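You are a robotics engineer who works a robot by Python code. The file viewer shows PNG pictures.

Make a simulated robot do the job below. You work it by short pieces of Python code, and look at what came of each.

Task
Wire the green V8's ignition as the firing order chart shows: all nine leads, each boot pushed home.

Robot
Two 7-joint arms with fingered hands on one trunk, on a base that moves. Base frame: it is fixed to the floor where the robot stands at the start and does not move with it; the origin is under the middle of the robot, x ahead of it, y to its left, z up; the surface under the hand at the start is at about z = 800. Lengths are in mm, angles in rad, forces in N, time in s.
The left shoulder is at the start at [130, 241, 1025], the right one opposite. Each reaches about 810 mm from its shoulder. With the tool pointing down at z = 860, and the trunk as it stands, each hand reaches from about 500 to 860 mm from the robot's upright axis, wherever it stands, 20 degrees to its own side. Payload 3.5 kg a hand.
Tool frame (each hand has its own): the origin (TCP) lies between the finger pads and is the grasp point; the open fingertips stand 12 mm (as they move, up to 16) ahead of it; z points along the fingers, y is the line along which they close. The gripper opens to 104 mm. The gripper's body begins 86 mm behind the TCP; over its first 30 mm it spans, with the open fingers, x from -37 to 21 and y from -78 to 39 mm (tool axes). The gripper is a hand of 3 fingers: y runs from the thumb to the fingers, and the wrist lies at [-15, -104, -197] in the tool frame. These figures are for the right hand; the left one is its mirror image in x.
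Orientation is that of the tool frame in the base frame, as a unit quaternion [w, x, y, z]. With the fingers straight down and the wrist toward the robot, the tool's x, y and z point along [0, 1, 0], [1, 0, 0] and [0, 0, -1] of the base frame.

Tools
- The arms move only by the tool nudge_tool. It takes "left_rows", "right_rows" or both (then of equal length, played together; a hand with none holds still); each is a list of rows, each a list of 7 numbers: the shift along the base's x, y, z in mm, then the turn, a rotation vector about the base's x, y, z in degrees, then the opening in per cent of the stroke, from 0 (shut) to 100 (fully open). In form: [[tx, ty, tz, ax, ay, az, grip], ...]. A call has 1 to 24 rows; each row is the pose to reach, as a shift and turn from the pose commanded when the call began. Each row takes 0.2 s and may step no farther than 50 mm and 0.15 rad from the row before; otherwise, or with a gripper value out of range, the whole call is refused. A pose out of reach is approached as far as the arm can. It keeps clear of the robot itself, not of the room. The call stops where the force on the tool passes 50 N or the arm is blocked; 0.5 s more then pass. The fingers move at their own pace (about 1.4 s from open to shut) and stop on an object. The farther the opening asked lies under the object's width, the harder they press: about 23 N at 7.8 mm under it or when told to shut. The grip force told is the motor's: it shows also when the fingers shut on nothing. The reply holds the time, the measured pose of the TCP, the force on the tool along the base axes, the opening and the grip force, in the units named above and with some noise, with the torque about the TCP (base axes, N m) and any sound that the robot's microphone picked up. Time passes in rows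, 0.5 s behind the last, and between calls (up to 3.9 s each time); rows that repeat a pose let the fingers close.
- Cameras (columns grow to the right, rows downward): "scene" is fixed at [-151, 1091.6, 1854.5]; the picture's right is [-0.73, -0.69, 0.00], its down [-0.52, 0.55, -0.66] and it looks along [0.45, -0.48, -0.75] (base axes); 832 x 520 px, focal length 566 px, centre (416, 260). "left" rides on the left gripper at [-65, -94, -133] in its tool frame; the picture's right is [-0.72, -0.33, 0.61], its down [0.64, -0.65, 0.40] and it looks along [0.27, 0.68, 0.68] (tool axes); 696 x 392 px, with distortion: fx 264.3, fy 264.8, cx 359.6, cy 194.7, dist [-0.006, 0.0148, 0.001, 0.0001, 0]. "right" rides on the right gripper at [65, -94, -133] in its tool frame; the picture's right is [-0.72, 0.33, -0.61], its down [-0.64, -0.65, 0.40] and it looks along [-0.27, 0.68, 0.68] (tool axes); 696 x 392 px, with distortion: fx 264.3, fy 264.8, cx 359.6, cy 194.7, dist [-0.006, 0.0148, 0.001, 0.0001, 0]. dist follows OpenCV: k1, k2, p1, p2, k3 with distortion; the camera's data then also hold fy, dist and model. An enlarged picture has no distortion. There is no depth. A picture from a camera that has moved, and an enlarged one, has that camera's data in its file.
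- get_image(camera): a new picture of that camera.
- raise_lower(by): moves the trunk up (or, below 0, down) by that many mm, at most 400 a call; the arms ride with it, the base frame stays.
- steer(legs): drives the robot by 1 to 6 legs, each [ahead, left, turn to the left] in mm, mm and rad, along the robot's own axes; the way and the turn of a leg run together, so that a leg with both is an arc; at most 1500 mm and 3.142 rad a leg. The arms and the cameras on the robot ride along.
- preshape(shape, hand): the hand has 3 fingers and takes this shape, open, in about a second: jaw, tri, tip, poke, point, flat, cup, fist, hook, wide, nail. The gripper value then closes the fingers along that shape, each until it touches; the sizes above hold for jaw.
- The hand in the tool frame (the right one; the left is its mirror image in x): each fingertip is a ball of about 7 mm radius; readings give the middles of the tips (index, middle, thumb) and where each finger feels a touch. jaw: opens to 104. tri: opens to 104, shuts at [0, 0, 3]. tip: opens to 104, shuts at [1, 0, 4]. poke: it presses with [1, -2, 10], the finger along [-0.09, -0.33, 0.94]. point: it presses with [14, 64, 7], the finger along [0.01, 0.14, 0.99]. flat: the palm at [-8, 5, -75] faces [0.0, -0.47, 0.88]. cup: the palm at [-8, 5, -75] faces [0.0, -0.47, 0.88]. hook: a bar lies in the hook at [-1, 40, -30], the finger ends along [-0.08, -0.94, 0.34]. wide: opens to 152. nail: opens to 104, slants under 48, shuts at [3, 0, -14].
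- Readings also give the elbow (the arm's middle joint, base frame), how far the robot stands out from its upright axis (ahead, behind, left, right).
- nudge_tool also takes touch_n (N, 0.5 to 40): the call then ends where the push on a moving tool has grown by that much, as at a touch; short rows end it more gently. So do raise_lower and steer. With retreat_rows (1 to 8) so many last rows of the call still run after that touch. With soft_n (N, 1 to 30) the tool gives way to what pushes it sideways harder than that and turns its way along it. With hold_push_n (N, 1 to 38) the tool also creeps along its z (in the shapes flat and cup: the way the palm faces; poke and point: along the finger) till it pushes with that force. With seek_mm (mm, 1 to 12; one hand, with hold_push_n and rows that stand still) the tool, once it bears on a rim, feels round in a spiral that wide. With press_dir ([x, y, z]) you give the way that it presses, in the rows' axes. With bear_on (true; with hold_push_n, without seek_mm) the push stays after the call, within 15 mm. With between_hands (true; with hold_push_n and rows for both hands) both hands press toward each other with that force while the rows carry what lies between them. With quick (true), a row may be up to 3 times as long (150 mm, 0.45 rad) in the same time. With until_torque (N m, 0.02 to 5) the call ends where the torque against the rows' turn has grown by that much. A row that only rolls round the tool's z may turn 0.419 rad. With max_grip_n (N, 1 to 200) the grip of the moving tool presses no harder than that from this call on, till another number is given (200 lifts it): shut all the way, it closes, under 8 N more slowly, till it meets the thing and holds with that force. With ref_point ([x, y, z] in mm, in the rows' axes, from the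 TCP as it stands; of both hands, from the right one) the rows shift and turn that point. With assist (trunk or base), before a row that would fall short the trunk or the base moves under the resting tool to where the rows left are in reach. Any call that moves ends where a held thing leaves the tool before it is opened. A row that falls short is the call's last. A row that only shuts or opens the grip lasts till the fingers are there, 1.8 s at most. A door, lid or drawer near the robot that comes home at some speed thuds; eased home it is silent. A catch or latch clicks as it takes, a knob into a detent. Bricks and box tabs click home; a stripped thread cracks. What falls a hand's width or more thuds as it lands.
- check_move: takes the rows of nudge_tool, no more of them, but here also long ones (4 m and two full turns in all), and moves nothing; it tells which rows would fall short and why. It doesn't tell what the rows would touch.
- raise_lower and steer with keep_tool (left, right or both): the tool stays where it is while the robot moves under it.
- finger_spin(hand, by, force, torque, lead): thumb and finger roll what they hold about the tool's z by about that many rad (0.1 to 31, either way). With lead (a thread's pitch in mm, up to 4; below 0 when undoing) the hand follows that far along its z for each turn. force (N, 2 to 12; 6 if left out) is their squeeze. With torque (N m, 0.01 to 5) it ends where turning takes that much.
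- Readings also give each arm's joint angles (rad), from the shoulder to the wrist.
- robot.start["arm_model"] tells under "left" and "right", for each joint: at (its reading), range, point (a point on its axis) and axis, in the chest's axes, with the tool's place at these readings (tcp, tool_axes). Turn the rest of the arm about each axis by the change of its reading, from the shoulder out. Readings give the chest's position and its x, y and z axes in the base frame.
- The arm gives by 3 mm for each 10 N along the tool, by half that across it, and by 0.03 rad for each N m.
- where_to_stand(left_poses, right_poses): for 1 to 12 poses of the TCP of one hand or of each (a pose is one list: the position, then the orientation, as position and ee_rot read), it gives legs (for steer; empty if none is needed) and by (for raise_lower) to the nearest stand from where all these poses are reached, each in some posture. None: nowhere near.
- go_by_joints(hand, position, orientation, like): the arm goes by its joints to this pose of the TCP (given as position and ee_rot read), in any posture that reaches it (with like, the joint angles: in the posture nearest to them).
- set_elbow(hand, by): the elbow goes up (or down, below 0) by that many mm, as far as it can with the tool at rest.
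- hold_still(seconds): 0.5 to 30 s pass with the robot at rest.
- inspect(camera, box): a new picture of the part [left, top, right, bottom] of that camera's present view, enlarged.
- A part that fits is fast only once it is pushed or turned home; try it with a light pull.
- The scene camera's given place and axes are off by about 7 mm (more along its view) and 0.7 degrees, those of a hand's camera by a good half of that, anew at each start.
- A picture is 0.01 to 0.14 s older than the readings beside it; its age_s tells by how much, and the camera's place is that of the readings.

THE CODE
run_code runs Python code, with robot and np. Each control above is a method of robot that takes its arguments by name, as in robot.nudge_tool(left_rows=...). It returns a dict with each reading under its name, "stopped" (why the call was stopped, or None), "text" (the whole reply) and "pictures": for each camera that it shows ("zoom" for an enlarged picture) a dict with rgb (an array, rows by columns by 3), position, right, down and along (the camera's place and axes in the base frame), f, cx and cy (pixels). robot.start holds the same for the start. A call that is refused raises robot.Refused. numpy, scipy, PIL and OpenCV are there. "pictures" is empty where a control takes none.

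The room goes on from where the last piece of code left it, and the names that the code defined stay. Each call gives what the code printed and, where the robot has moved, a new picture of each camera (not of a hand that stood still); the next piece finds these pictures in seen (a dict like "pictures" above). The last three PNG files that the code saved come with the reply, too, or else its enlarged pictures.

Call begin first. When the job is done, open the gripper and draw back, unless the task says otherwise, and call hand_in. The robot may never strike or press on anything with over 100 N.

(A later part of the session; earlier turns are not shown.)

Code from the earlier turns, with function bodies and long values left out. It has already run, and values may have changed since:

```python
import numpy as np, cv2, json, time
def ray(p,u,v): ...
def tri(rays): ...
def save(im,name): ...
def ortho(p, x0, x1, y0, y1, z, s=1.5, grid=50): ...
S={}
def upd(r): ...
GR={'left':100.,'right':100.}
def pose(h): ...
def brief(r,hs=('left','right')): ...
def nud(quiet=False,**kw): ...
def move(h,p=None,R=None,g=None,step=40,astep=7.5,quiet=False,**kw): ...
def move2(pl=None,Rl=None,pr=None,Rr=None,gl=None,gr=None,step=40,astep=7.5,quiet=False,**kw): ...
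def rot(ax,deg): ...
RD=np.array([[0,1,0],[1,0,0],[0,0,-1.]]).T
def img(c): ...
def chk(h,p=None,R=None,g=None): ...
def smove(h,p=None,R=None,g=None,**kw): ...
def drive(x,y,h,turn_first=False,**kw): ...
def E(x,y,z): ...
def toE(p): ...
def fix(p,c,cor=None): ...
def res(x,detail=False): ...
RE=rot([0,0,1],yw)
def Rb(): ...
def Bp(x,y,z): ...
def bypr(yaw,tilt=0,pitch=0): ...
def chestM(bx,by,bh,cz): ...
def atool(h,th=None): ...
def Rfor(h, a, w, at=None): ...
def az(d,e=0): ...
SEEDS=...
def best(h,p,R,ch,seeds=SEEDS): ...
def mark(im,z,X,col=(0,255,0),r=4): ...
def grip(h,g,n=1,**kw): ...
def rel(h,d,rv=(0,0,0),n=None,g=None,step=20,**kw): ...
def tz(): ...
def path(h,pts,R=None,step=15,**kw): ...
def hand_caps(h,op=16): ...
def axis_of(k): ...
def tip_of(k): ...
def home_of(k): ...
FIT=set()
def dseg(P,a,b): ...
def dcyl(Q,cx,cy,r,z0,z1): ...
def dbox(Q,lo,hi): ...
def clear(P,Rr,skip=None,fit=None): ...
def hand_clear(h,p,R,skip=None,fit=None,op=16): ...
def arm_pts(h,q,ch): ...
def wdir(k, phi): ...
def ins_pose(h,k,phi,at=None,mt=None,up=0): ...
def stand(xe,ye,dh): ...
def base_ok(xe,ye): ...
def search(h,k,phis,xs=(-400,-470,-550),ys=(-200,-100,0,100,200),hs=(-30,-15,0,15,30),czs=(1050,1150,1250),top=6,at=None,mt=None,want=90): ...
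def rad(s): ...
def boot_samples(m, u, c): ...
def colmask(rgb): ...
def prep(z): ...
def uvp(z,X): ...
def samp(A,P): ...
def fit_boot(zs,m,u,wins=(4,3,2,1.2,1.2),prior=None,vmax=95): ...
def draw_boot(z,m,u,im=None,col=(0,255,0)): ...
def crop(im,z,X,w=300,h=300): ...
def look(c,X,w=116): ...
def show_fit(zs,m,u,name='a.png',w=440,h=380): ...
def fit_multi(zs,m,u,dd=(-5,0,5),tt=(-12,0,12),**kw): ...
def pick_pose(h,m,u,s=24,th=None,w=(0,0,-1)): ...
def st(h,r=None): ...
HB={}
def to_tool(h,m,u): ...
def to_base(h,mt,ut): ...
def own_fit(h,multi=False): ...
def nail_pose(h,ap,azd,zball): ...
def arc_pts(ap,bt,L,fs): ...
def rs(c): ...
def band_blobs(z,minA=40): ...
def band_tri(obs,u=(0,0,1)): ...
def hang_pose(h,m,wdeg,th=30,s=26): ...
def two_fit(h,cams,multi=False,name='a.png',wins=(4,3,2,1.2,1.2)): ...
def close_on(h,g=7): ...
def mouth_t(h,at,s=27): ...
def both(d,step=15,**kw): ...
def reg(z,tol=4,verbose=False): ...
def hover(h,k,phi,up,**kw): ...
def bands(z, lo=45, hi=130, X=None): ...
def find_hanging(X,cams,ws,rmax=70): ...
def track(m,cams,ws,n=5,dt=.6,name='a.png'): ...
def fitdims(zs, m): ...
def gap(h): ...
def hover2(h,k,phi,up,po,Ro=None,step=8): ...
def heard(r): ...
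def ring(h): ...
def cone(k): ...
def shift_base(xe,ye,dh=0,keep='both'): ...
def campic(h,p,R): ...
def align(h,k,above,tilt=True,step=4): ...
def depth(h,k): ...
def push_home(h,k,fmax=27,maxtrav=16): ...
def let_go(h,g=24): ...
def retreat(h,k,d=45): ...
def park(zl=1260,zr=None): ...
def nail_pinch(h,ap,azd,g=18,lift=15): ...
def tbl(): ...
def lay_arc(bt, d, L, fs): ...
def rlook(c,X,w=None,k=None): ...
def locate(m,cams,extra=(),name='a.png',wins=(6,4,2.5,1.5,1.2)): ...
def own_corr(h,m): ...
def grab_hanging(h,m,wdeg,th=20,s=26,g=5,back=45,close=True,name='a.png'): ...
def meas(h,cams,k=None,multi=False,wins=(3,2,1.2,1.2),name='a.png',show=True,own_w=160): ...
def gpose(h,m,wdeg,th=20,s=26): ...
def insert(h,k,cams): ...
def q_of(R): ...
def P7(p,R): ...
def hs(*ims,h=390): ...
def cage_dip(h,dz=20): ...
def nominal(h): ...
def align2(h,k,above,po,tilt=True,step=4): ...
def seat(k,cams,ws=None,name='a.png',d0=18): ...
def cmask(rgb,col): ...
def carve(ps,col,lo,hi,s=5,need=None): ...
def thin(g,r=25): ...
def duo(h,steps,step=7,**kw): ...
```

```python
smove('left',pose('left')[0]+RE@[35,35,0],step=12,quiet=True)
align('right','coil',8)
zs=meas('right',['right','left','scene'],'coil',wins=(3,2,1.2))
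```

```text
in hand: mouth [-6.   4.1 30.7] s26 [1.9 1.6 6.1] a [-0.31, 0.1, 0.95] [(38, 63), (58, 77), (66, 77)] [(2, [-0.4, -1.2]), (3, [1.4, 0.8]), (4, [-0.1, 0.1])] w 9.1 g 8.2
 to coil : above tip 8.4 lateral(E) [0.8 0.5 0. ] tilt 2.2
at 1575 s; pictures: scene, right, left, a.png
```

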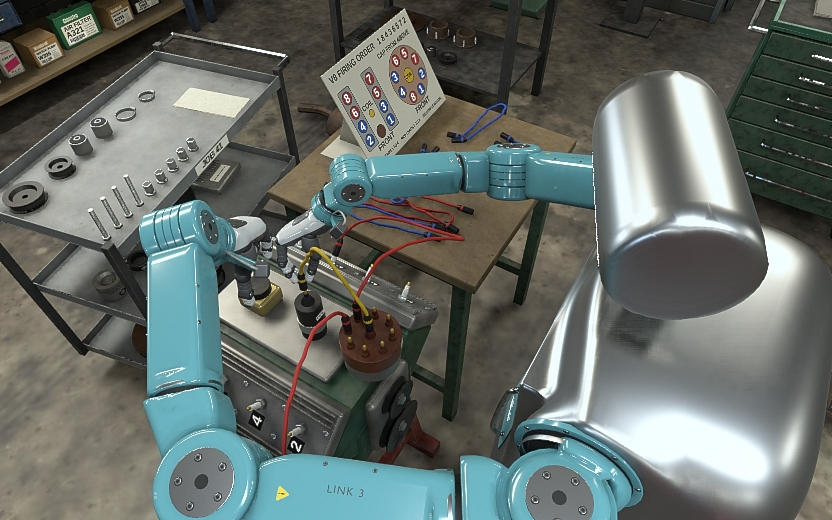

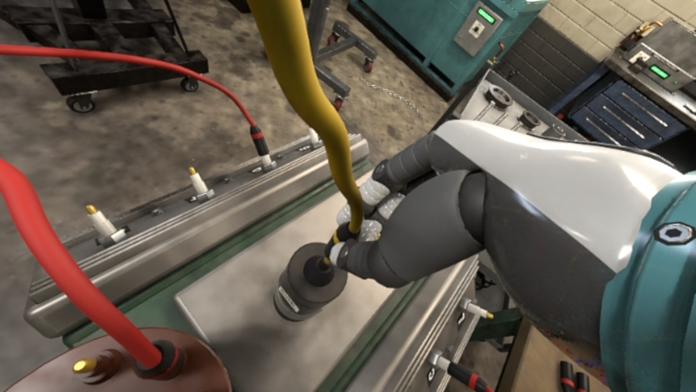

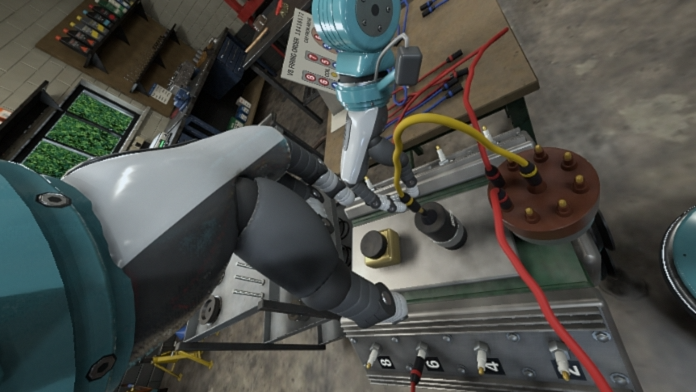

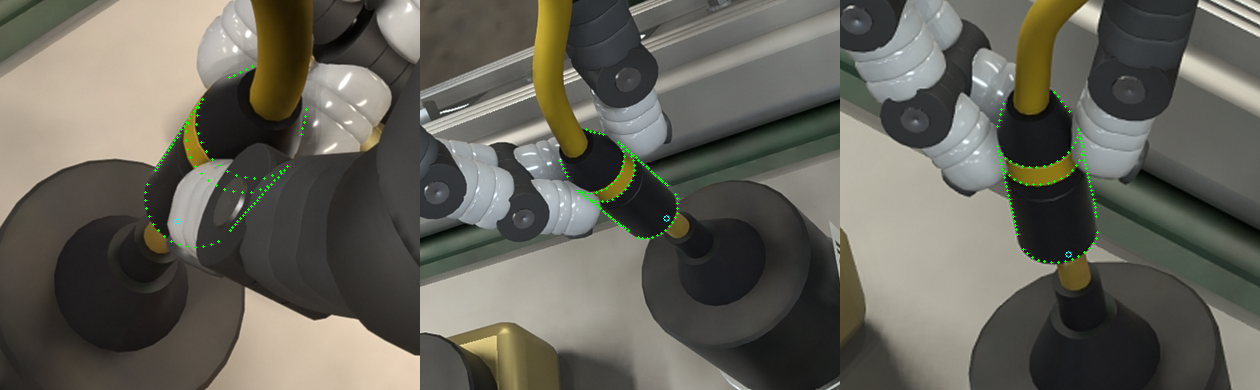

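```python
align('right','coil',4,tilt=False)
ok=insert('right','coil',['left','scene'])
```

```text
stop=stopped in row 10 (right hand): the force on the tool changed by as much as was asked; the commanded pose now lies on the row's line, as far along as the tool got | r p=[463.8, 749.3, 1003.8] F=[0.2, 0.0, -0.9] w=9.3 g=10.1 || right joints allow a turn about the tool's z of: [1.222, -0.698] / stopped in row 10 (right hand): the force on the tool changed by as much as was asked; the commanded pose now lies on the row's line, as far along as the tool got
first stop at depth 9.3 True
  depth~9.6 F=2.2 side=2.1 w=7.6 g=22 
  depth~11.9 F=4.1 side=1.1 w=8.5 g=22 
  depth~12.8 F=7.5 side=0.6 w=8.5 g=22 
  depth~14.9 F=10.7 side=1.2 w=8.5 g=22 
  depth~15.0 F=14.6 side=1.5 w=8.2 g=21 
  depth~18.6 F=12.7 side=0.7 w=8.2 g=22 ['heard: snap']
  depth~20.2 F=14.4 side=1.7 w=8.0 g=22 
  snapped True F after easing [0.1, -0.4, 6.9]
at 1585 s; pictures: scene, right, a.png
```

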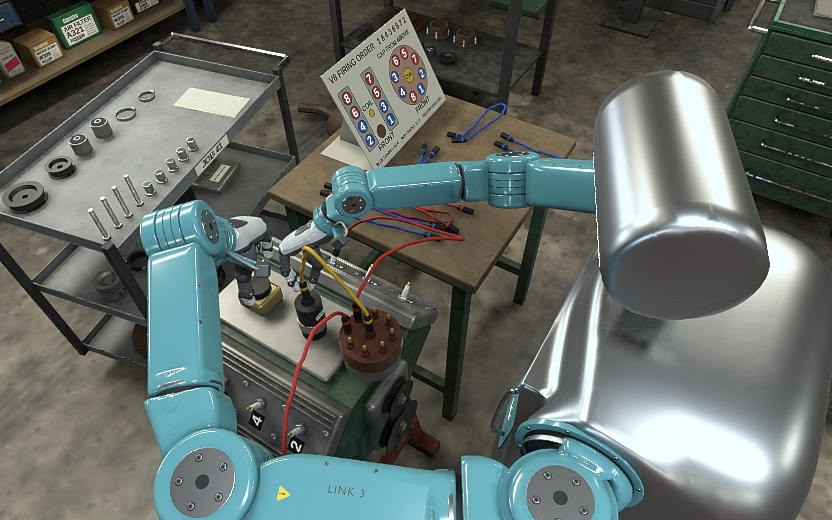

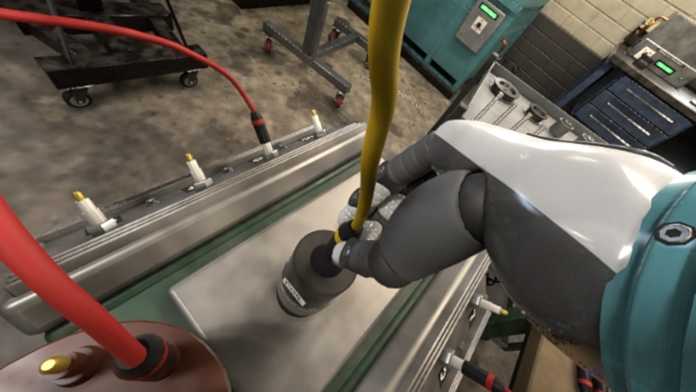

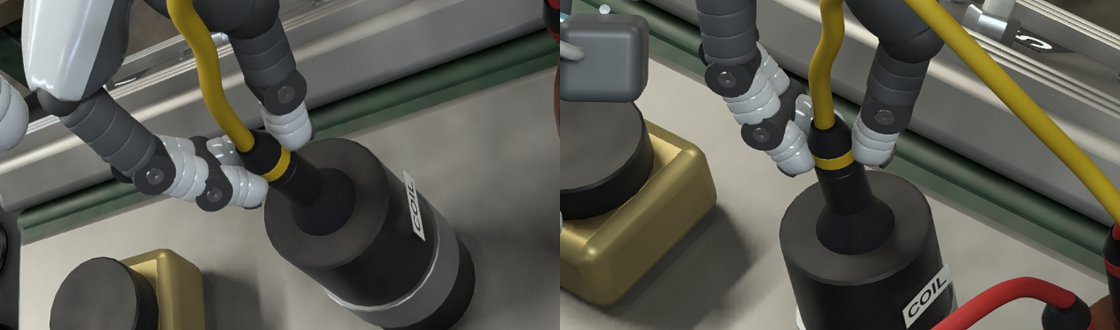

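```python
let_go('right');FIT.add('coil')
retreat('right','coil')
seat('coil',['right','left','scene'],{'scene':70},name='b.png');seat('cC',['left','scene'],{'scene':70},name='c.png')
path('right',[E(175,-90,1090),E(150,-160,1200)],step=15,quiet=True)
path('left',[E(90,180,1260)],step=20,quiet=True)
```

```text
coil depth 19.4 lateral [ 0.  -0.3  0. ] tilt 1.8 [(59, 77), (66, 82), (79, 85)]
cC depth 18.2 lateral [-0.4 -0.1  0. ] tilt 5.3 [(81, 90), (87, 91)]
at 1595 s; pictures: scene, right, left, b.png, c.png
```

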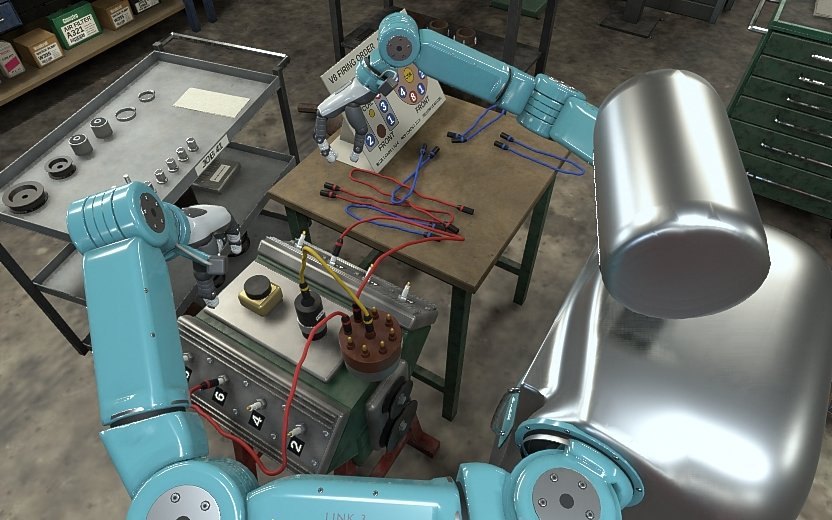

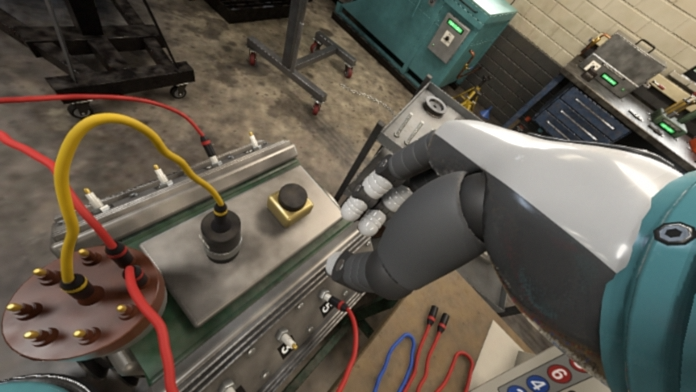

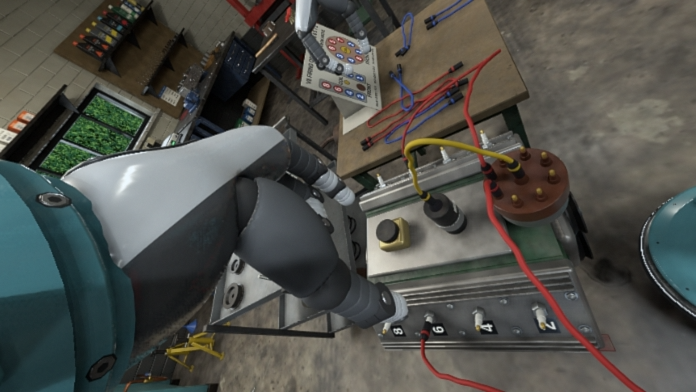

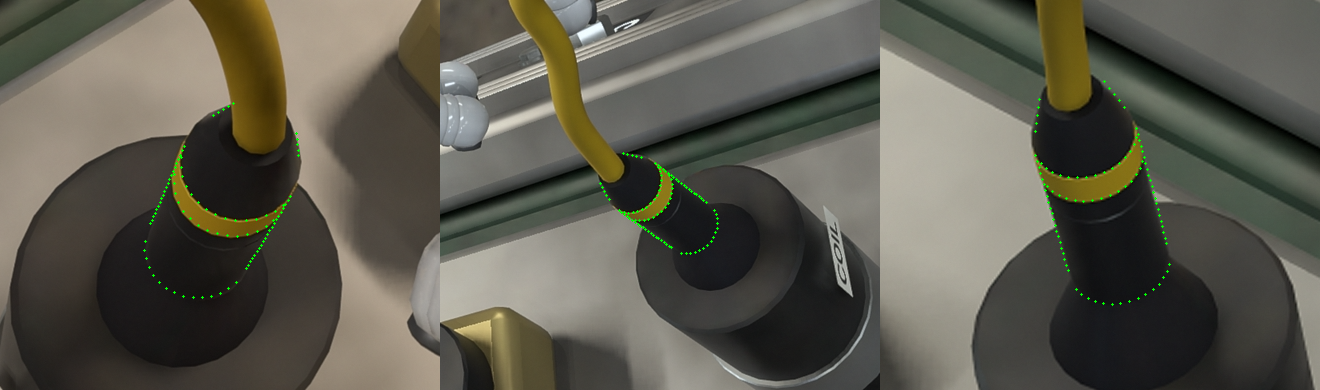

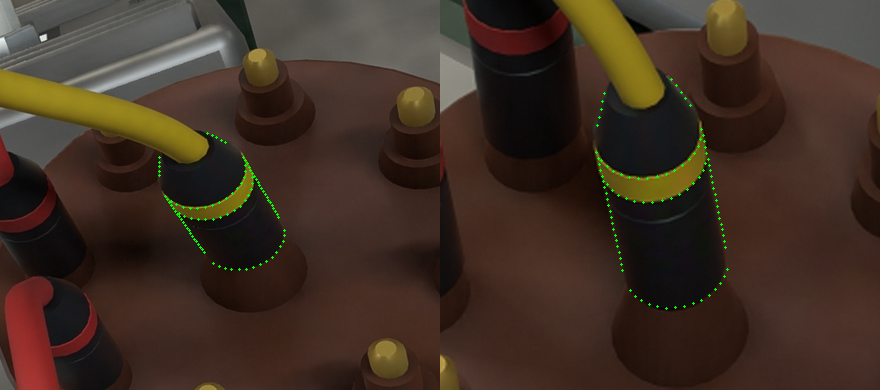

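```python
def ctab(k,fit,op=20):
    for h,phis in (('right',range(45,181,15)),('left',range(-45,-181,-15))):
        at=atool(h,np.radians(20));mt=np.array([0,1,3.])+at*28
        print(k,h,' '.join('%d:%.0f%s'%((phi,)+hand_clear(h,*ins_pose(h,k,phi,at,mt,2),k,fit=fit,op=op)) for phi in phis))
F0=set(FIT)
ctab('c7',F0);ctab('c3',F0)
ctab('c2',F0|{'c7'});ctab('c4',F0|{'c3'})
ctab('c1',F0|{'c7','c2','c3','c4'});ctab('c8',F0|{'c7','c2','c3','c4'})
print('last')
A=F0|{'c7','c2','c3','c4','c1','c8'}
for k in ('c7','c2','c1','c8','c4','c3'): ctab(k,A-{k})
```

```text
c7 right 45:9cC 60:11c2 75:7c5 90:3c5 105:-1c5 120:-3c5 135:-3c5 150:-8c5 165:-14c5 180:-7c5
c7 left -45:-3c5 -60:-8c5 -75:-14c5 -90:-6c5 -105:1c5 -120:2cC -135:-2cC -150:-2cC -165:2cC -180:4c5
c3 right 45:-3c6 60:-8c6 75:-14c6 90:-7c6 105:1c6 120:3cC 135:-2cC 150:-2cC 165:2cC 180:4c6
c3 left -45:9cC -60:11c4 -75:7c6 -90:3c6 -105:-1c6 -120:-3c6 -135:-3c6 -150:-8c6 -165:-14c6 -180:-6c6
c2 right 45:3c7 60:-1c7 75:-3c7 90:-3c7 105:-8c7 120:-14c7 135:-7c7 150:1cC 165:-0cC 180:-10cC
c2 left -45:-10cC -60:-12cC -75:-3c7 -90:-3c7 -105:-8c7 -120:-14c7 -135:-7c7 -150:1c7 -165:2cC -180:-2cC
c4 right 45:-10cC 60:-12cC 75:-3c3 90:-3c3 105:-8c3 120:-14c3 135:-7c3 150:1c3 165:3cC 180:-2cC
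c4 left -45:3c3 -60:-1c3 -75:-3c3 -90:-3c3 -105:-8c3 -120:-14c3 -135:-7c3 -150:1cC -165:-0cC -180:-10cC
c1 right 45:-3c2 60:-8c2 75:-14c2 90:-7c2 105:1cC 120:-0cC 135:-10cC 150:-12cC 165:-1cC 180:4c2
c1 left -45:4cC -60:1cC -75:-0cC -90:-10cC -105:-12cC -120:-3c2 -135:-3c2 -150:-8c2 -165:-14c2 -180:-6c2
c8 right 45:4cC 60:1cC 75:-0cC 90:-10cC 105:-12cC 120:-3c4 135:-3c4 150:-8c4 165:-14c4 180:-7c4
c8 left -45:-3c4 -60:-8c4 -75:-14c4 -90:-7c4 -105:1cC -120:-0cC -135:-10cC -150:-12cC -165:-1cC -180:4c4
last
c7 right 45:4c2 60:-2c2 75:-5c2 90:-5c2 105:-1c5 120:-3c5 135:-3c5 150:-8c5 165:-14c5 180:-7c5
c7 left -45:-3c5 -60:-8c5 -75:-14c5 -90:-6c5 -105:-1c2 -120:2cC -135:-2cC -150:-2cC -165:2cC -180:4c5
c2 right 45:-5c1 60:-1c1 75:-3c7 90:-3c7 105:-8c7 120:-14c7 135:-7c7 150:1cC 165:-0cC 180:-10cC
c2 left -45:-10cC -60:-12cC -75:-3c7 -90:-3c7 -105:-8c7 -120:-14c7 -135:-7c7 -150:-1c1 -165:2cC -180:-2cC
c1 right 45:-3c2 60:-8c2 75:-14c2 90:-7c2 105:1cC 120:-0cC 135:-10cC 150:-12cC 165:-3c8 180:-3c8
c1 left -45:-6c8 -60:1cC -75:-0cC -90:-10cC -105:-12cC -120:-3c2 -135:-3c2 -150:-8c2 -165:-14c2 -180:-6c2
c8 right 45:-7c1 60:1cC 75:-0cC 90:-10cC 105:-12cC 120:-3c4 135:-3c4 150:-8c4 165:-14c4 180:-7c4
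c8 left -45:-3c4 -60:-8c4 -75:-14c4 -90:-7c4 -105:1cC -120:-0cC -135:-10cC -150:-12cC -165:-3c1 -180:-3c1
c4 right 45:-10cC 60:-12cC 75:-3c3 90:-3c3 105:-8c3 120:-14c3 135:-7c3 150:-1c8 165:3cC 180:-2cC
c4 left -45:-5c8 -60:-1c3 -75:-3c3 -90:-3c3 -105:-8c3 -120:-14c3 -135:-7c3 -150:1cC -165:-0cC -180:-10cC
c3 right 45:-3c6 60:-8c6 75:-14c6 90:-7c6 105:-1c4 120:3cC 135:-2cC 150:-2cC 165:2cC 180:4c6
c3 left -45:4c4 -60:-2c4 -75:-5c4 -90:-5c4 -105:-1c6 -120:-3c6 -135:-3c6 -150:-8c6 -165:-14c6 -180:-6c6
at 1595 s; pictures: none, as the robot has not moved
```

```python
for h,k,ys in (('right','p7',(-300,-150,0)),('left','p8',(0,150,300,500))):
    at=atool(h,np.radians(20));mt=np.array([0,1,3.])+at*28
    print(k);o=search(h,k,(-40,-20,0,20,40),xs=(-400,),ys=ys,hs=(-20,0,20),czs=(1050,1130,1200),at=at,mt=mt,top=6)
```

```text
p7
(1.66, -40, -400, 0, 20, 1130, 1.14, [0.7, 1.1, -0.4, 1.4, 1.2, -0.9, 1.6], (113.5, 'p5'), (30.5, 'table'), [216.0, -328.0, 1002.0])
(1.65, -40, -400, -150, 20, 1130, 0.95, [0.8, 0.7, -0.5, 1.5, 0.8, -1.1, 1.9], (97.2, 'table'), (30.5, 'table'), [216.0, -328.0, 1002.0])
(1.65, -40, -400, -150, 20, 1200, 1.01, [0.8, 0.6, -0.5, 1.2, 0.8, -0.9, 1.8], (113.5, 'p5'), (30.5, 'table'), [216.0, -328.0, 1002.0])
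(1.65, -40, -400, 0, 20, 1050, 0.93, [0.8, 1.3, -0.4, 1.6, 1.3, -1.0, 1.7], (113.5, 'p5'), (30.5, 'table'), [216.0, -328.0, 1002.0])
(1.65, -40, -400, 0, 20, 1200, 1.07, [0.7, 0.9, -0.5, 1.1, 1.2, -0.8, 1.4], (113.5, 'p5'), (30.5, 'table'), [216.0, -328.0, 1002.0])
(1.65, -20, -400, 0, 20, 1200, 0.98, [0.8, 0.9, -0.5, 1.1, 1.0, -1.0, 1.8], (122.9, 'p5'), (32.2, 'table'), [233.0, -297.0, 1032.0])
49
p8
(1.66, -40, -400, 0, -20, 1130, 1.13, [0.7, 1.1, -0.4, 1.4, 1.2, -0.9, 1.6], (114.0, 'p6'), (39.5, 'cover1'), [213.0, 327.0, 1004.0])
(1.65, -40, -400, 0, -20, 1050, 0.91, [0.8, 1.3, -0.4, 1.6, 1.3, -1.0, 1.7], (114.0, 'p6'), (39.5, 'cover1'), [213.0, 327.0, 1004.0])
(1.65, -40, -400, 0, -20, 1200, 1.09, [0.7, 0.9, -0.5, 1.1, 1.2, -0.8, 1.4], (114.0, 'p6'), (39.5, 'cover1'), [213.0, 327.0, 1004.0])
(1.65, -40, -400, 150, -20, 1130, 0.94, [0.8, 0.7, -0.5, 1.5, 0.8, -1.1, 1.9], (114.0, 'p6'), (39.5, 'cover1'), [213.0, 327.0, 1004.0])
(1.65, -40, -400, 150, -20, 1200, 1.01, [0.8, 0.6, -0.5, 1.2, 0.7, -0.9, 1.8], (114.0, 'p6'), (39.5, 'cover1'), [213.0, 327.0, 1004.0])
(1.65, -20, -400, 0, -20, 1200, 0.97, [0.8, 0.9, -0.5, 1.1, 1.0, -1.0, 1.8], (123.4, 'p6'), (39.5, 'cover1'), [231.0, 297.0, 1034.0])
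52
at 1595 s; pictures: none, as the robot has not moved
```

```python
def park(zl=1300,zr=1300):
    cz=S['chest position'][2]
    for h,y,z in (('left',270,zl),('right',-250,zr)):
        p=pose(h)[0]
        if p[2]<z-10: smove(h,[p[0],p[1],z],step=30,quiet=True)
        smove(h,Bp(450,y,z),bypr(0),step=35,quiet=True)
    print(np.round(S['left_joint angles'],2),np.round(S['right_joint angles'],2))
def shapes(holder):
    o='left' if holder=='right' else 'right'
    upd(robot.preshape(shape='nail',hand=holder));upd(robot.preshape(shape='tri',hand=o));GR['left']=GR['right']=100
    nud(quiet=True,**{holder+'_rows':[[0,0,0,0,0,0,22]]*4,o+'_rows':[[0,0,0,0,0,0,36]]*4},max_grip_n=200)
park();shapes('right')
drive(*stand(-520,27,0));drive(*stand(-520,-380,0))
X=np.array([680,300,810.])
zs=[look(c,X,w) for c,w in (('scene',110),('left',240),('right',170))]
save(hs(*[z['rgb'] for z in zs],h=330),'a.png')
```

```text
[ 1.9  1.1 -1.3  2.   1.4 -1.6  0.9] [ 1.6  0.9 -0.9  2.   1.3 -1.8  0.9]
stop=None | l p=[182.3, 994.8, 1298.7] F=[-0.1, -0.4, 0.0] w=35.0 g=0.1 | r p=[298.2, 489.9, 1298.7] F=[0.2, -0.6, -0.3] w=23.3 g=0.0
base [-196.7, 634.8, 0.227]
stop=None | l p=[271.6, 592.0, 1299.0] F=[-0.9, -0.4, 0.3] w=35.0 g=0.2 | r p=[385.0, 84.4, 1299.1] F=[0.1, 1.0, -0.7] w=23.3 g=0.2
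base [-109.3, 232.8, 0.216]
at 1609 s; pictures: scene, right, left, a.png
```

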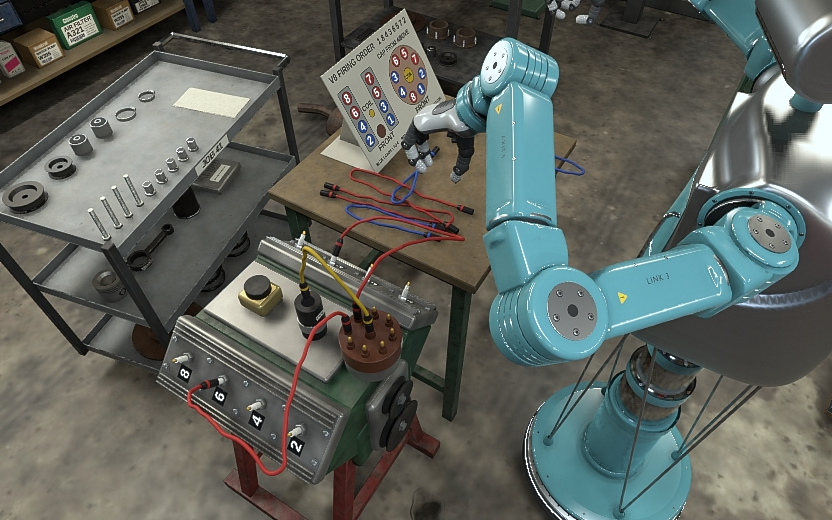

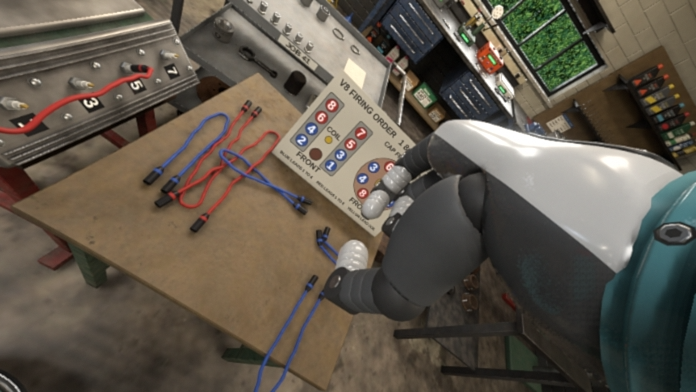

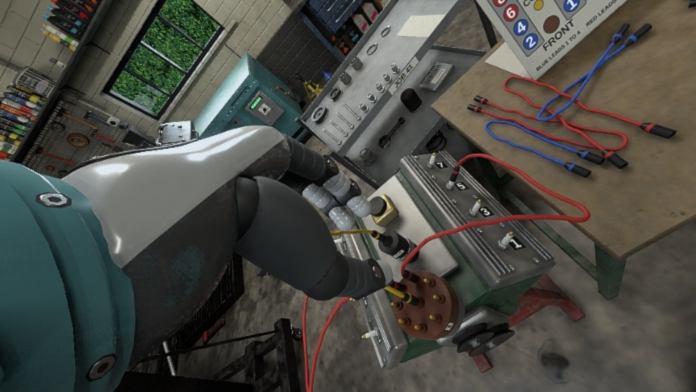

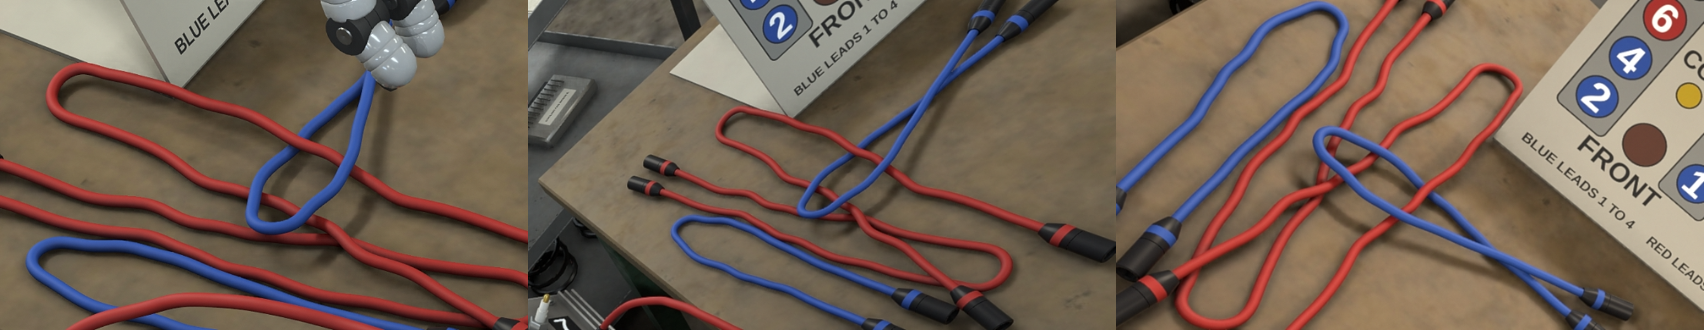

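```python
f=[z['rgb'].shape[0]/330 for z in zs]
X,e=tri([ray(zs[0],262*f[0],228*f[0]),ray(zs[1],277*f[1],212*f[1]),ray(zs[2],206*f[2],133*f[2])]);print(X,e)
for zz in (815,825,835):
    pass
save(np.hstack([ortho(z,600,760,250,400,X[2],3,10) for z in zs]),'a.png')
pn,Rn=nail_pose('right',X,105,X[2]-11)
print(robot.where_to_stand(right_poses=[P7(pn,Rn),P7(pn+[0,-120,250],rot([0,0,1],80)@RD)])['text'])
```

```text
[636.4 344.9 819.8] [0.5749603873905246, 0.7929421578469558, 0.34286265352822876]
legs: [[150.0, 0.0, 0.0], [0.0, 0.0, 0.262]]
by: -300.0
at 1609 s; pictures: scene, a.png
```

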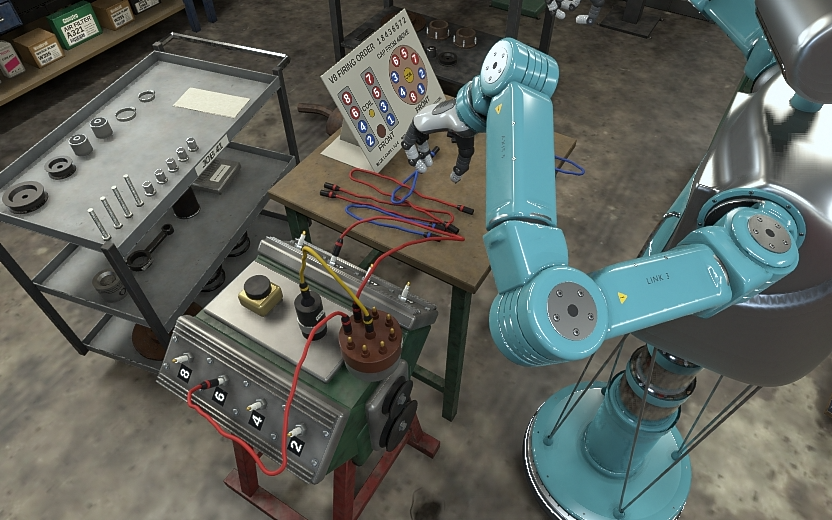

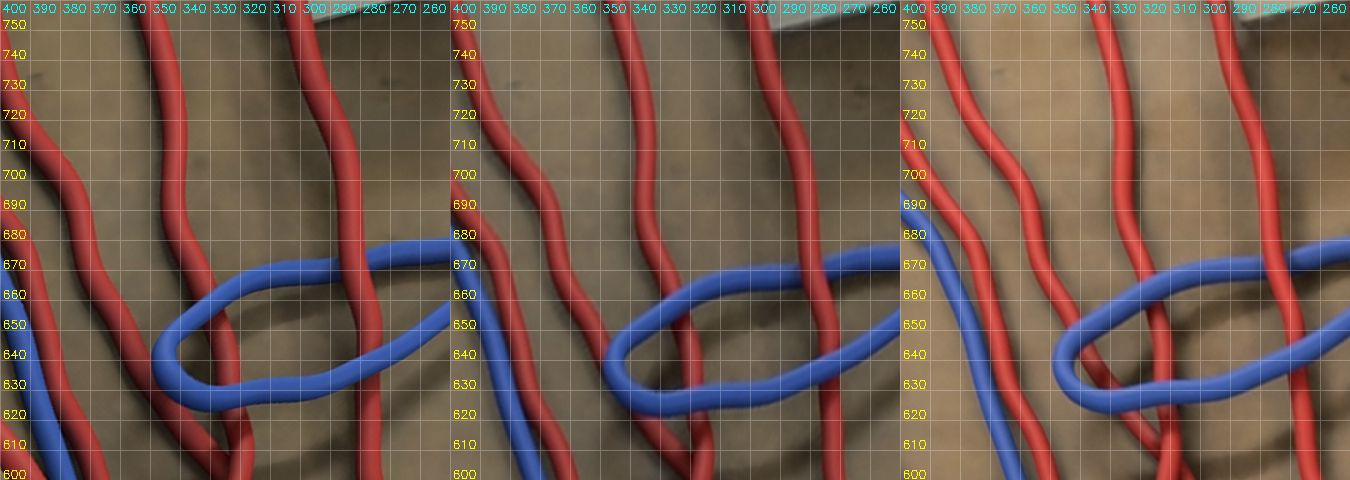

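```python
def sstand(h,poses,xs=(-400,-450,-520),ys=(-600,-500,-400,-300,-200),hs_=(-20,0,20,35),czs=(1080,1160,1250),top=5):
    out=[]
    for xe in xs:
      for ye in ys:
        if not base_ok(xe,ye): continue
        for dh in hs_:
          for cz in czs:
            ch=chestM(*stand(xe,ye,dh),cz);sh=ch[0]+ch[1]@np.array([20,240 if h=='left' else -240,0]);ms=[]
            if not all(250<np.linalg.norm(sh-(p+R@np.array([15 if h=='left' else -15,-104,-197])))<590 for p,R in poses): continue
            for p,R in poses:
                o=best(h,p,R,ch,SEEDS[:2])
                if o is None: break
                ms.append(o)
            if len(ms)==len(poses): out.append((round(min(o[0] for o in ms),2),xe,ye,dh,cz,np.round(ms[0][1],1).tolist(),clear(*arm_pts(h,ms[0][1],ch))))
    out.sort(key=lambda t:-t[0])
    for o in out[:top]: print(o)
    return out
pn,Rn=nail_pose('right',[637,345],100,816)
o=sstand('right',[(pn,Rn),(np.array([690,170,1080.]),rot([0,0,1],70)@RD)],top=8)
```

```text
(0.8, -400, -500, 35, 1250, [0.8, 0.6, -0.7, 1.0, 1.5, -1.0, -1.0], (141.2, 'table'))
(0.64, -400, -500, 35, 1160, [0.9, 0.9, -0.8, 1.4, 1.5, -1.1, -0.7], (141.2, 'table'))
(0.58, -400, -600, 35, 1160, [1.1, 0.6, -0.9, 1.2, 1.4, -1.1, -0.7], (141.2, 'table'))
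(0.58, -400, -300, 20, 1250, [0.9, 0.6, -0.6, 0.6, 1.5, -1.2, -1.5], (141.2, 'table'))
(0.57, -450, -400, 35, 1250, [0.9, 0.7, -0.5, 0.6, 1.5, -1.1, -1.4], (141.2, 'table'))
(0.56, -450, -600, 35, 1160, [1.2, 0.5, -0.8, 0.8, 1.4, -1.1, -0.9], (141.2, 'table'))
(0.55, -400, -500, 20, 1160, [1.2, 0.4, -0.9, 1.0, 1.4, -1.1, -0.9], (141.2, 'table'))
(0.54, -400, -600, 35, 1250, [1.0, 0.3, -0.8, 0.6, 1.4, -0.9, -1.1], (141.2, 'table'))
at 1609 s; pictures: none, as the robot has not moved
```

```python
drive(*stand(-405,-500,35))
r=upd(robot.raise_lower(by=float(1225-S['chest position'][2])));brief(r)
print(toE(pose('left')[0]),toE(S['left_elbow']))
smove('right',pn+[0,-20,130],Rn,g=14,step=30,quiet=True)
smove('right',pn+[0,0,45],Rn,step=15,quiet=True)
zs=[look(c,[637,345,820],w) for c,w in (('right',200),('scene',70))]
save(np.hstack([ortho(z,590,690,290,390,820,4,10) for z in zs]),'a.png')
```

```text
stop=None | l p=[139.7, 658.9, 1298.4] F=[-0.5, 0.5, -0.7] w=35.0 g=0.0 | r p=[520.2, 306.5, 1298.2] F=[-0.6, -0.2, -0.4] w=23.3 g=0.1
base [33.3, 144.5, 0.821]
stop=None | l p=[137.3, 658.6, 1202.5] F=[-0.4, 0.4, -0.5] w=35.0 g=0.1 | r p=[518.9, 304.9, 1202.7] F=[0.5, -0.6, 0.3] w=23.3 g=0.0
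[-188.8  -21.  1202.5] [-473.7   37.4 1222.9]
at 1618 s; pictures: scene, right, left, a.png
```

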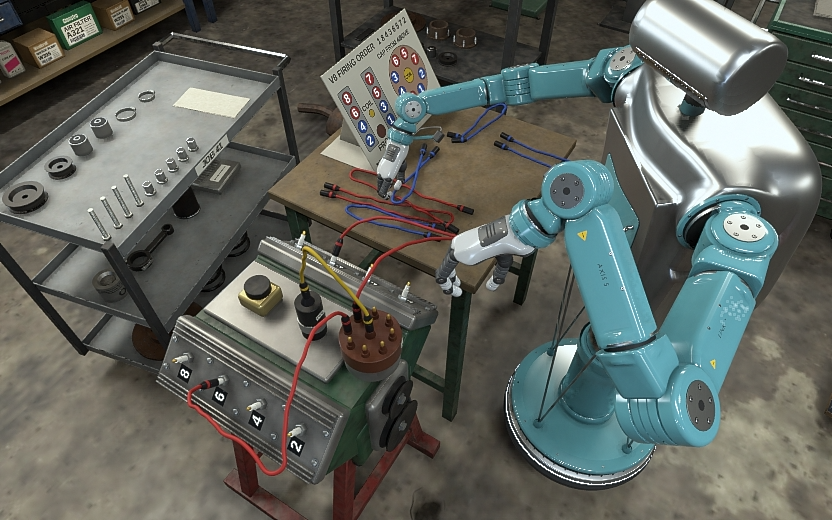

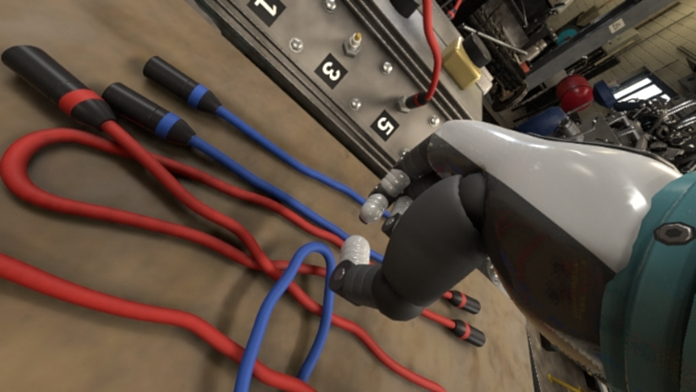

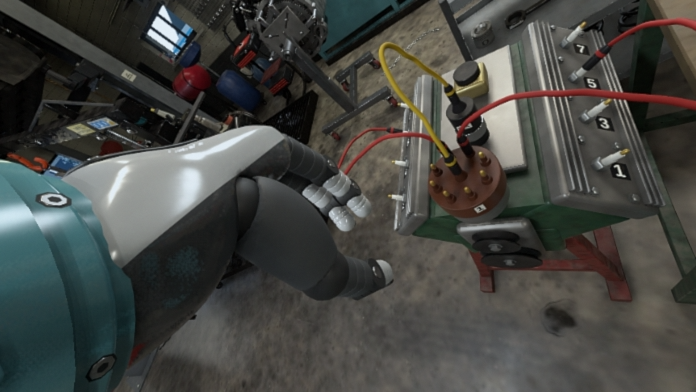

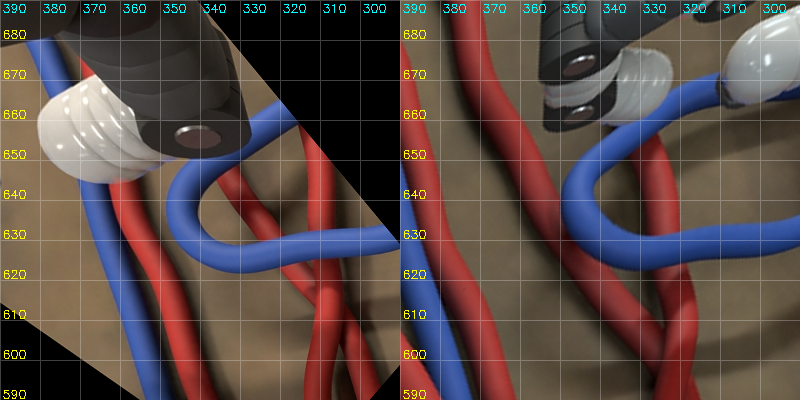

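```python
pn,Rn=nail_pose('right',[640,345],100,814)
r=move('right',pn,Rn,step=5,touch_n=2.5);st('right',r)
a=look('right',pose('right')[0]+[0,0,16],180)['rgb']
nud(quiet=True,right_rows=[[0,0,0,0,0,0,g] for g in (10,6,3,0,0,0,0)],max_grip_n=8)
r=rel('right',[0,-3,25],step=5);st('right',r)
b=look('right',pose('right')[0]+[0,0,16],180)['rgb'];c=look('scene',pose('right')[0],70)['rgb']
save(hs(a,b,c,h=300),'a.png')
```

```text
stop=None | r p=[641.7, 347.9, 803.1] F=[-0.3, -0.1, 0.1] w=14.6 g=0.1 || right joints allow a turn about the tool's z of: [2.793, -0.524]
 tips [[3.1, 15.7, -14.3], [-9.0, -4.0, -47.2], [1.4, -15.1, -14.8]] touch None
stop=None | r p=[643.8, 343.5, 827.6] F=[-0.1, -0.4, -1.2] w=6.9 g=7.4 || right joints allow a turn about the tool's z of: [2.967, -0.524]
 tips [[4.1, 7.5, -14.4], [-9.6, -1.7, -58.9], [3.3, -10.4, -16.3]] touch None
at 1625 s; pictures: scene, right, a.png
```

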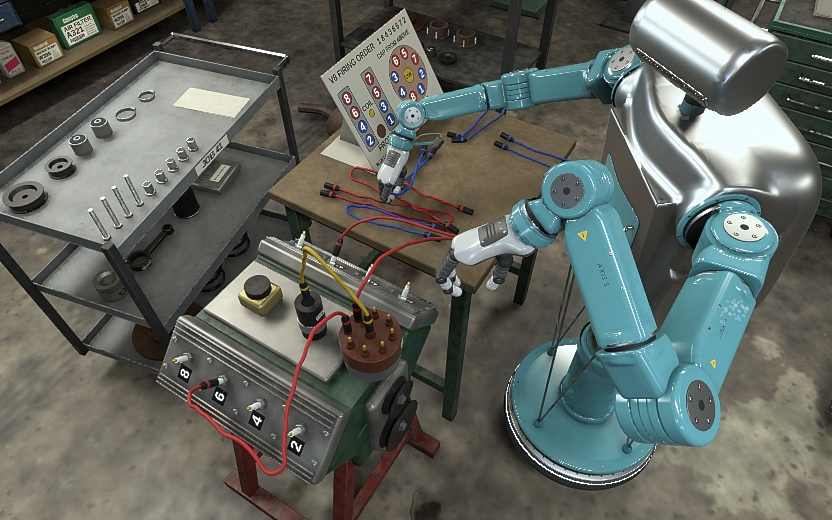

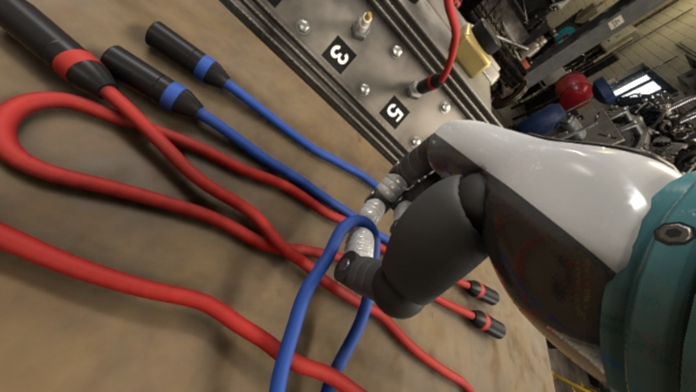

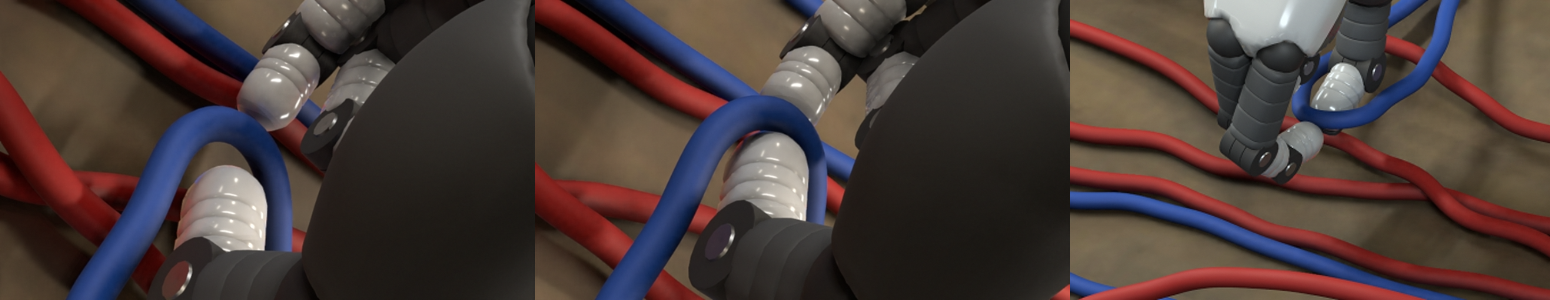

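```python
r=nud(right_rows=[[0,0,0,0,0,0,0]]*5,max_grip_n=16);st('right',r)
b=look('right',pose('right')[0]+[0,0,16],180)['rgb'];c=look('scene',pose('right')[0],60)['rgb']
r=nud(right_rows=[[0,0,0,0,0,0,0]]*2,max_grip_n=8);st('right',r)
save(hs(b,c,h=350),'a.png')
```

```text
stop=None | r p=[643.5, 343.7, 827.1] F=[-0.4, 0.0, -1.0] w=5.1 g=15.8 || right joints allow a turn about the tool's z of: [2.967, -0.524]
 tips [[6.1, 8.4, -15.2], [-9.6, -1.7, -58.9], [3.3, -10.4, -16.3]] touch None
stop=None | r p=[643.6, 343.7, 827.1] F=[-0.4, -0.2, 0.4] w=4.8 g=8.9 || right joints allow a turn about the tool's z of: [2.967, -0.524]
 tips [[4.8, 8.5, -14.3], [-9.6, -1.7, -58.9], [3.3, -10.4, -16.3]] touch None
at 1627 s; pictures: scene, a.png
```

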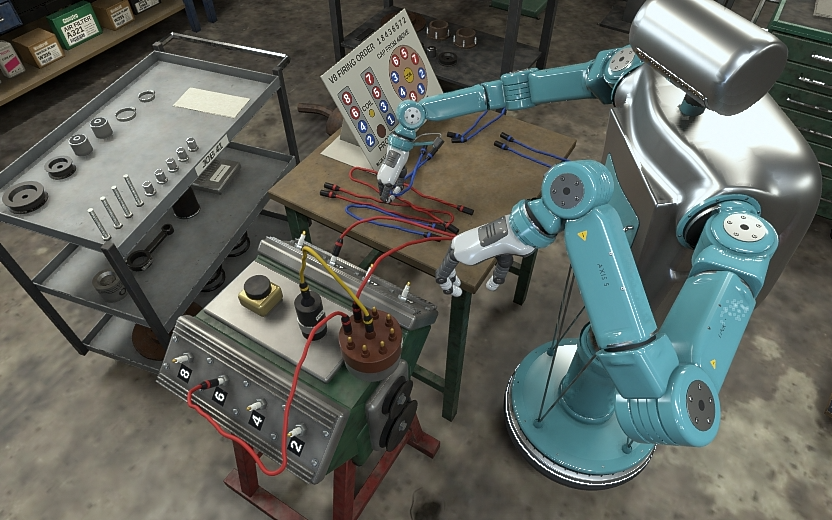

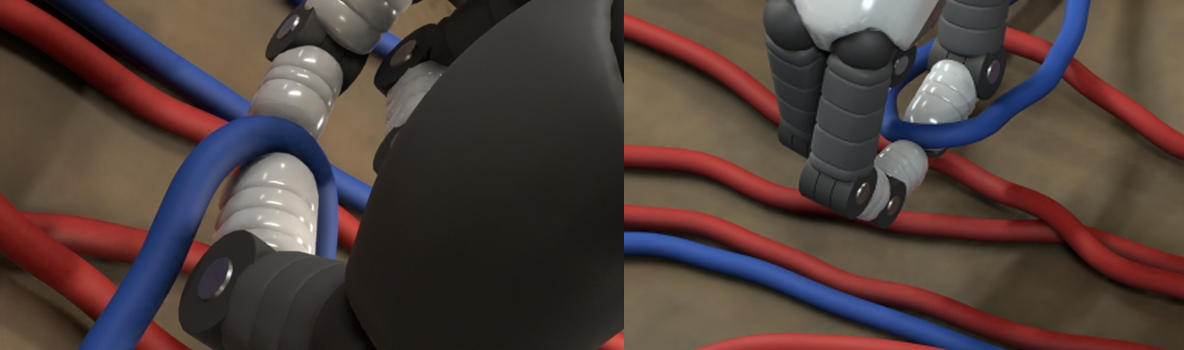

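```python
r=path('right',[[650,320,890],[665,270,970]],rot([0,0,1],90)@RD,step=10,touch_n=4)
a=look('scene',[650,250,850],200)['rgb']
if r and not r['stopped']: r=path('right',[[680,210,1035],[690,170,1075]],rot([0,0,1],75)@RD,step=10,touch_n=4)
upd(robot.hold_still(seconds=1))
b=look('scene',[650,250,850],200)['rgb']
save(hs(a,b),'a.png')
```

```text
stop=None | r p=[664.3, 269.8, 969.6] F=[0.1, -0.3, -0.2] w=4.0 g=8.4 || right joints allow a turn about the tool's z of: [3.84, -1.396]
stop=None | r p=[689.2, 170.6, 1074.9] F=[1.3, 0.4, -0.3] w=4.0 g=7.5 || right joints allow a turn about the tool's z of: [1.745, -1.222]
at 1642 s; pictures: scene, right, a.png
```

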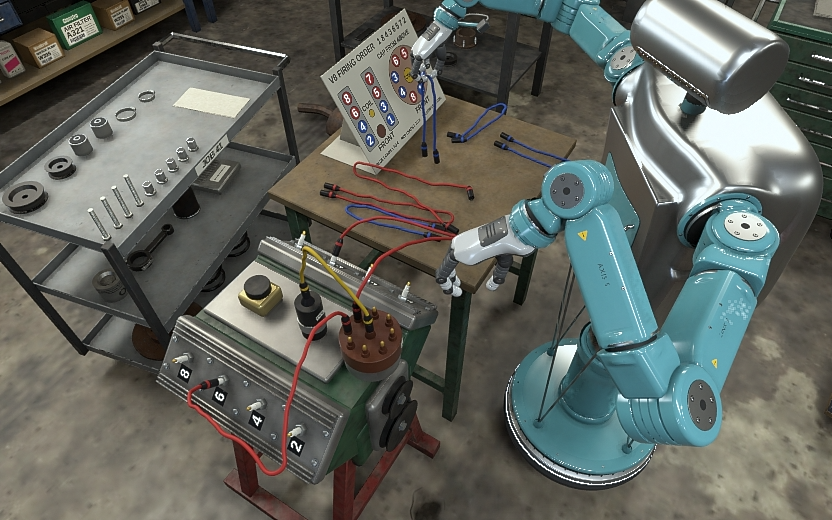

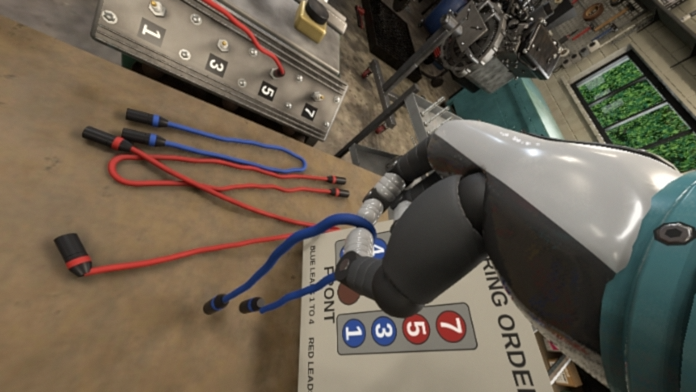

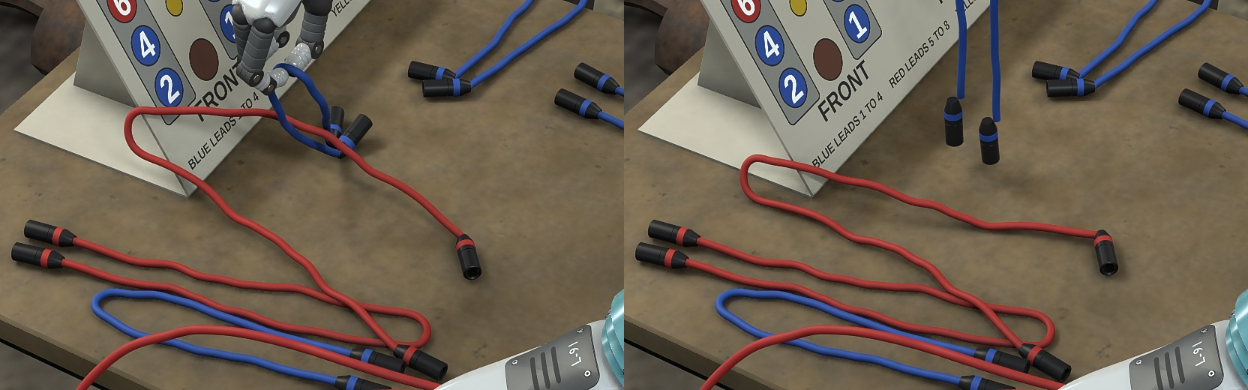

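```python
VW=[fix(img('scene'),'scene'),fix(img('left'),'left')]
zs,out=find_hanging(np.array([690,170,840.]),['scene','right'],[110,200]);print([(m.round(1),round(e,2)) for m,e in out],pose('right')[0])
r=upd(robot.raise_lower(by=float(1330-S['chest position'][2])));brief(r)
path('right',[[600,200,1270],Bp(500,-130,1400)],bypr(30),step=15,quiet=True)
drive(*stand(-640,-500,0),turn_first=False)
VW.append(fix(img('left'),'left'))
drive(*stand(-640,-100,0));VW+=[fix(img(c),c) for c in ('left','right')]
ctab('c4',FIT)
save(hs(VW[-2]['rgb'],VW[-1]['rgb']),'a.png')
```

```text
[] [ 690.5  170.6 1074.1]
stop=None | l p=[138.7, 660.9, 1305.7] F=[1.4, -0.8, 0.2] w=35.0 g=0.0 | r p=[690.7, 170.9, 1179.6] F=[0.9, -0.2, -0.1] w=4.0 g=7.8
stop=None | l p=[173.1, 457.1, 1306.4] F=[0.0, -0.3, -1.6] w=35.0 g=0.0 | r p=[313.3, 73.4, 1399.1] F=[0.0, -0.5, -1.1] w=4.0 g=8.0
base [-204.4, 94.2, 0.223]
stop=None | l p=[92.1, 841.6, 1306.6] F=[-0.2, -0.5, 0.3] w=35.0 g=0.1 | r p=[231.5, 458.4, 1400.6] F=[0.0, 0.5, 0.3] w=4.0 g=7.9
base [-290.3, 481.1, 0.222]
c4 right 45:-10cC 60:-12cC 75:-1cC 90:6c6 105:4c6 120:3c3 135:4c3 150:8c3 165:3cC 180:-2cC
c4 left -45:8c8 -60:9c8 -75:10c3 -90:9c3 -105:5c3 -120:3c3 -135:4cC -150:1cC -165:-0cC -180:-10cC
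at 1662 s; pictures: scene, right, left, a.png
```

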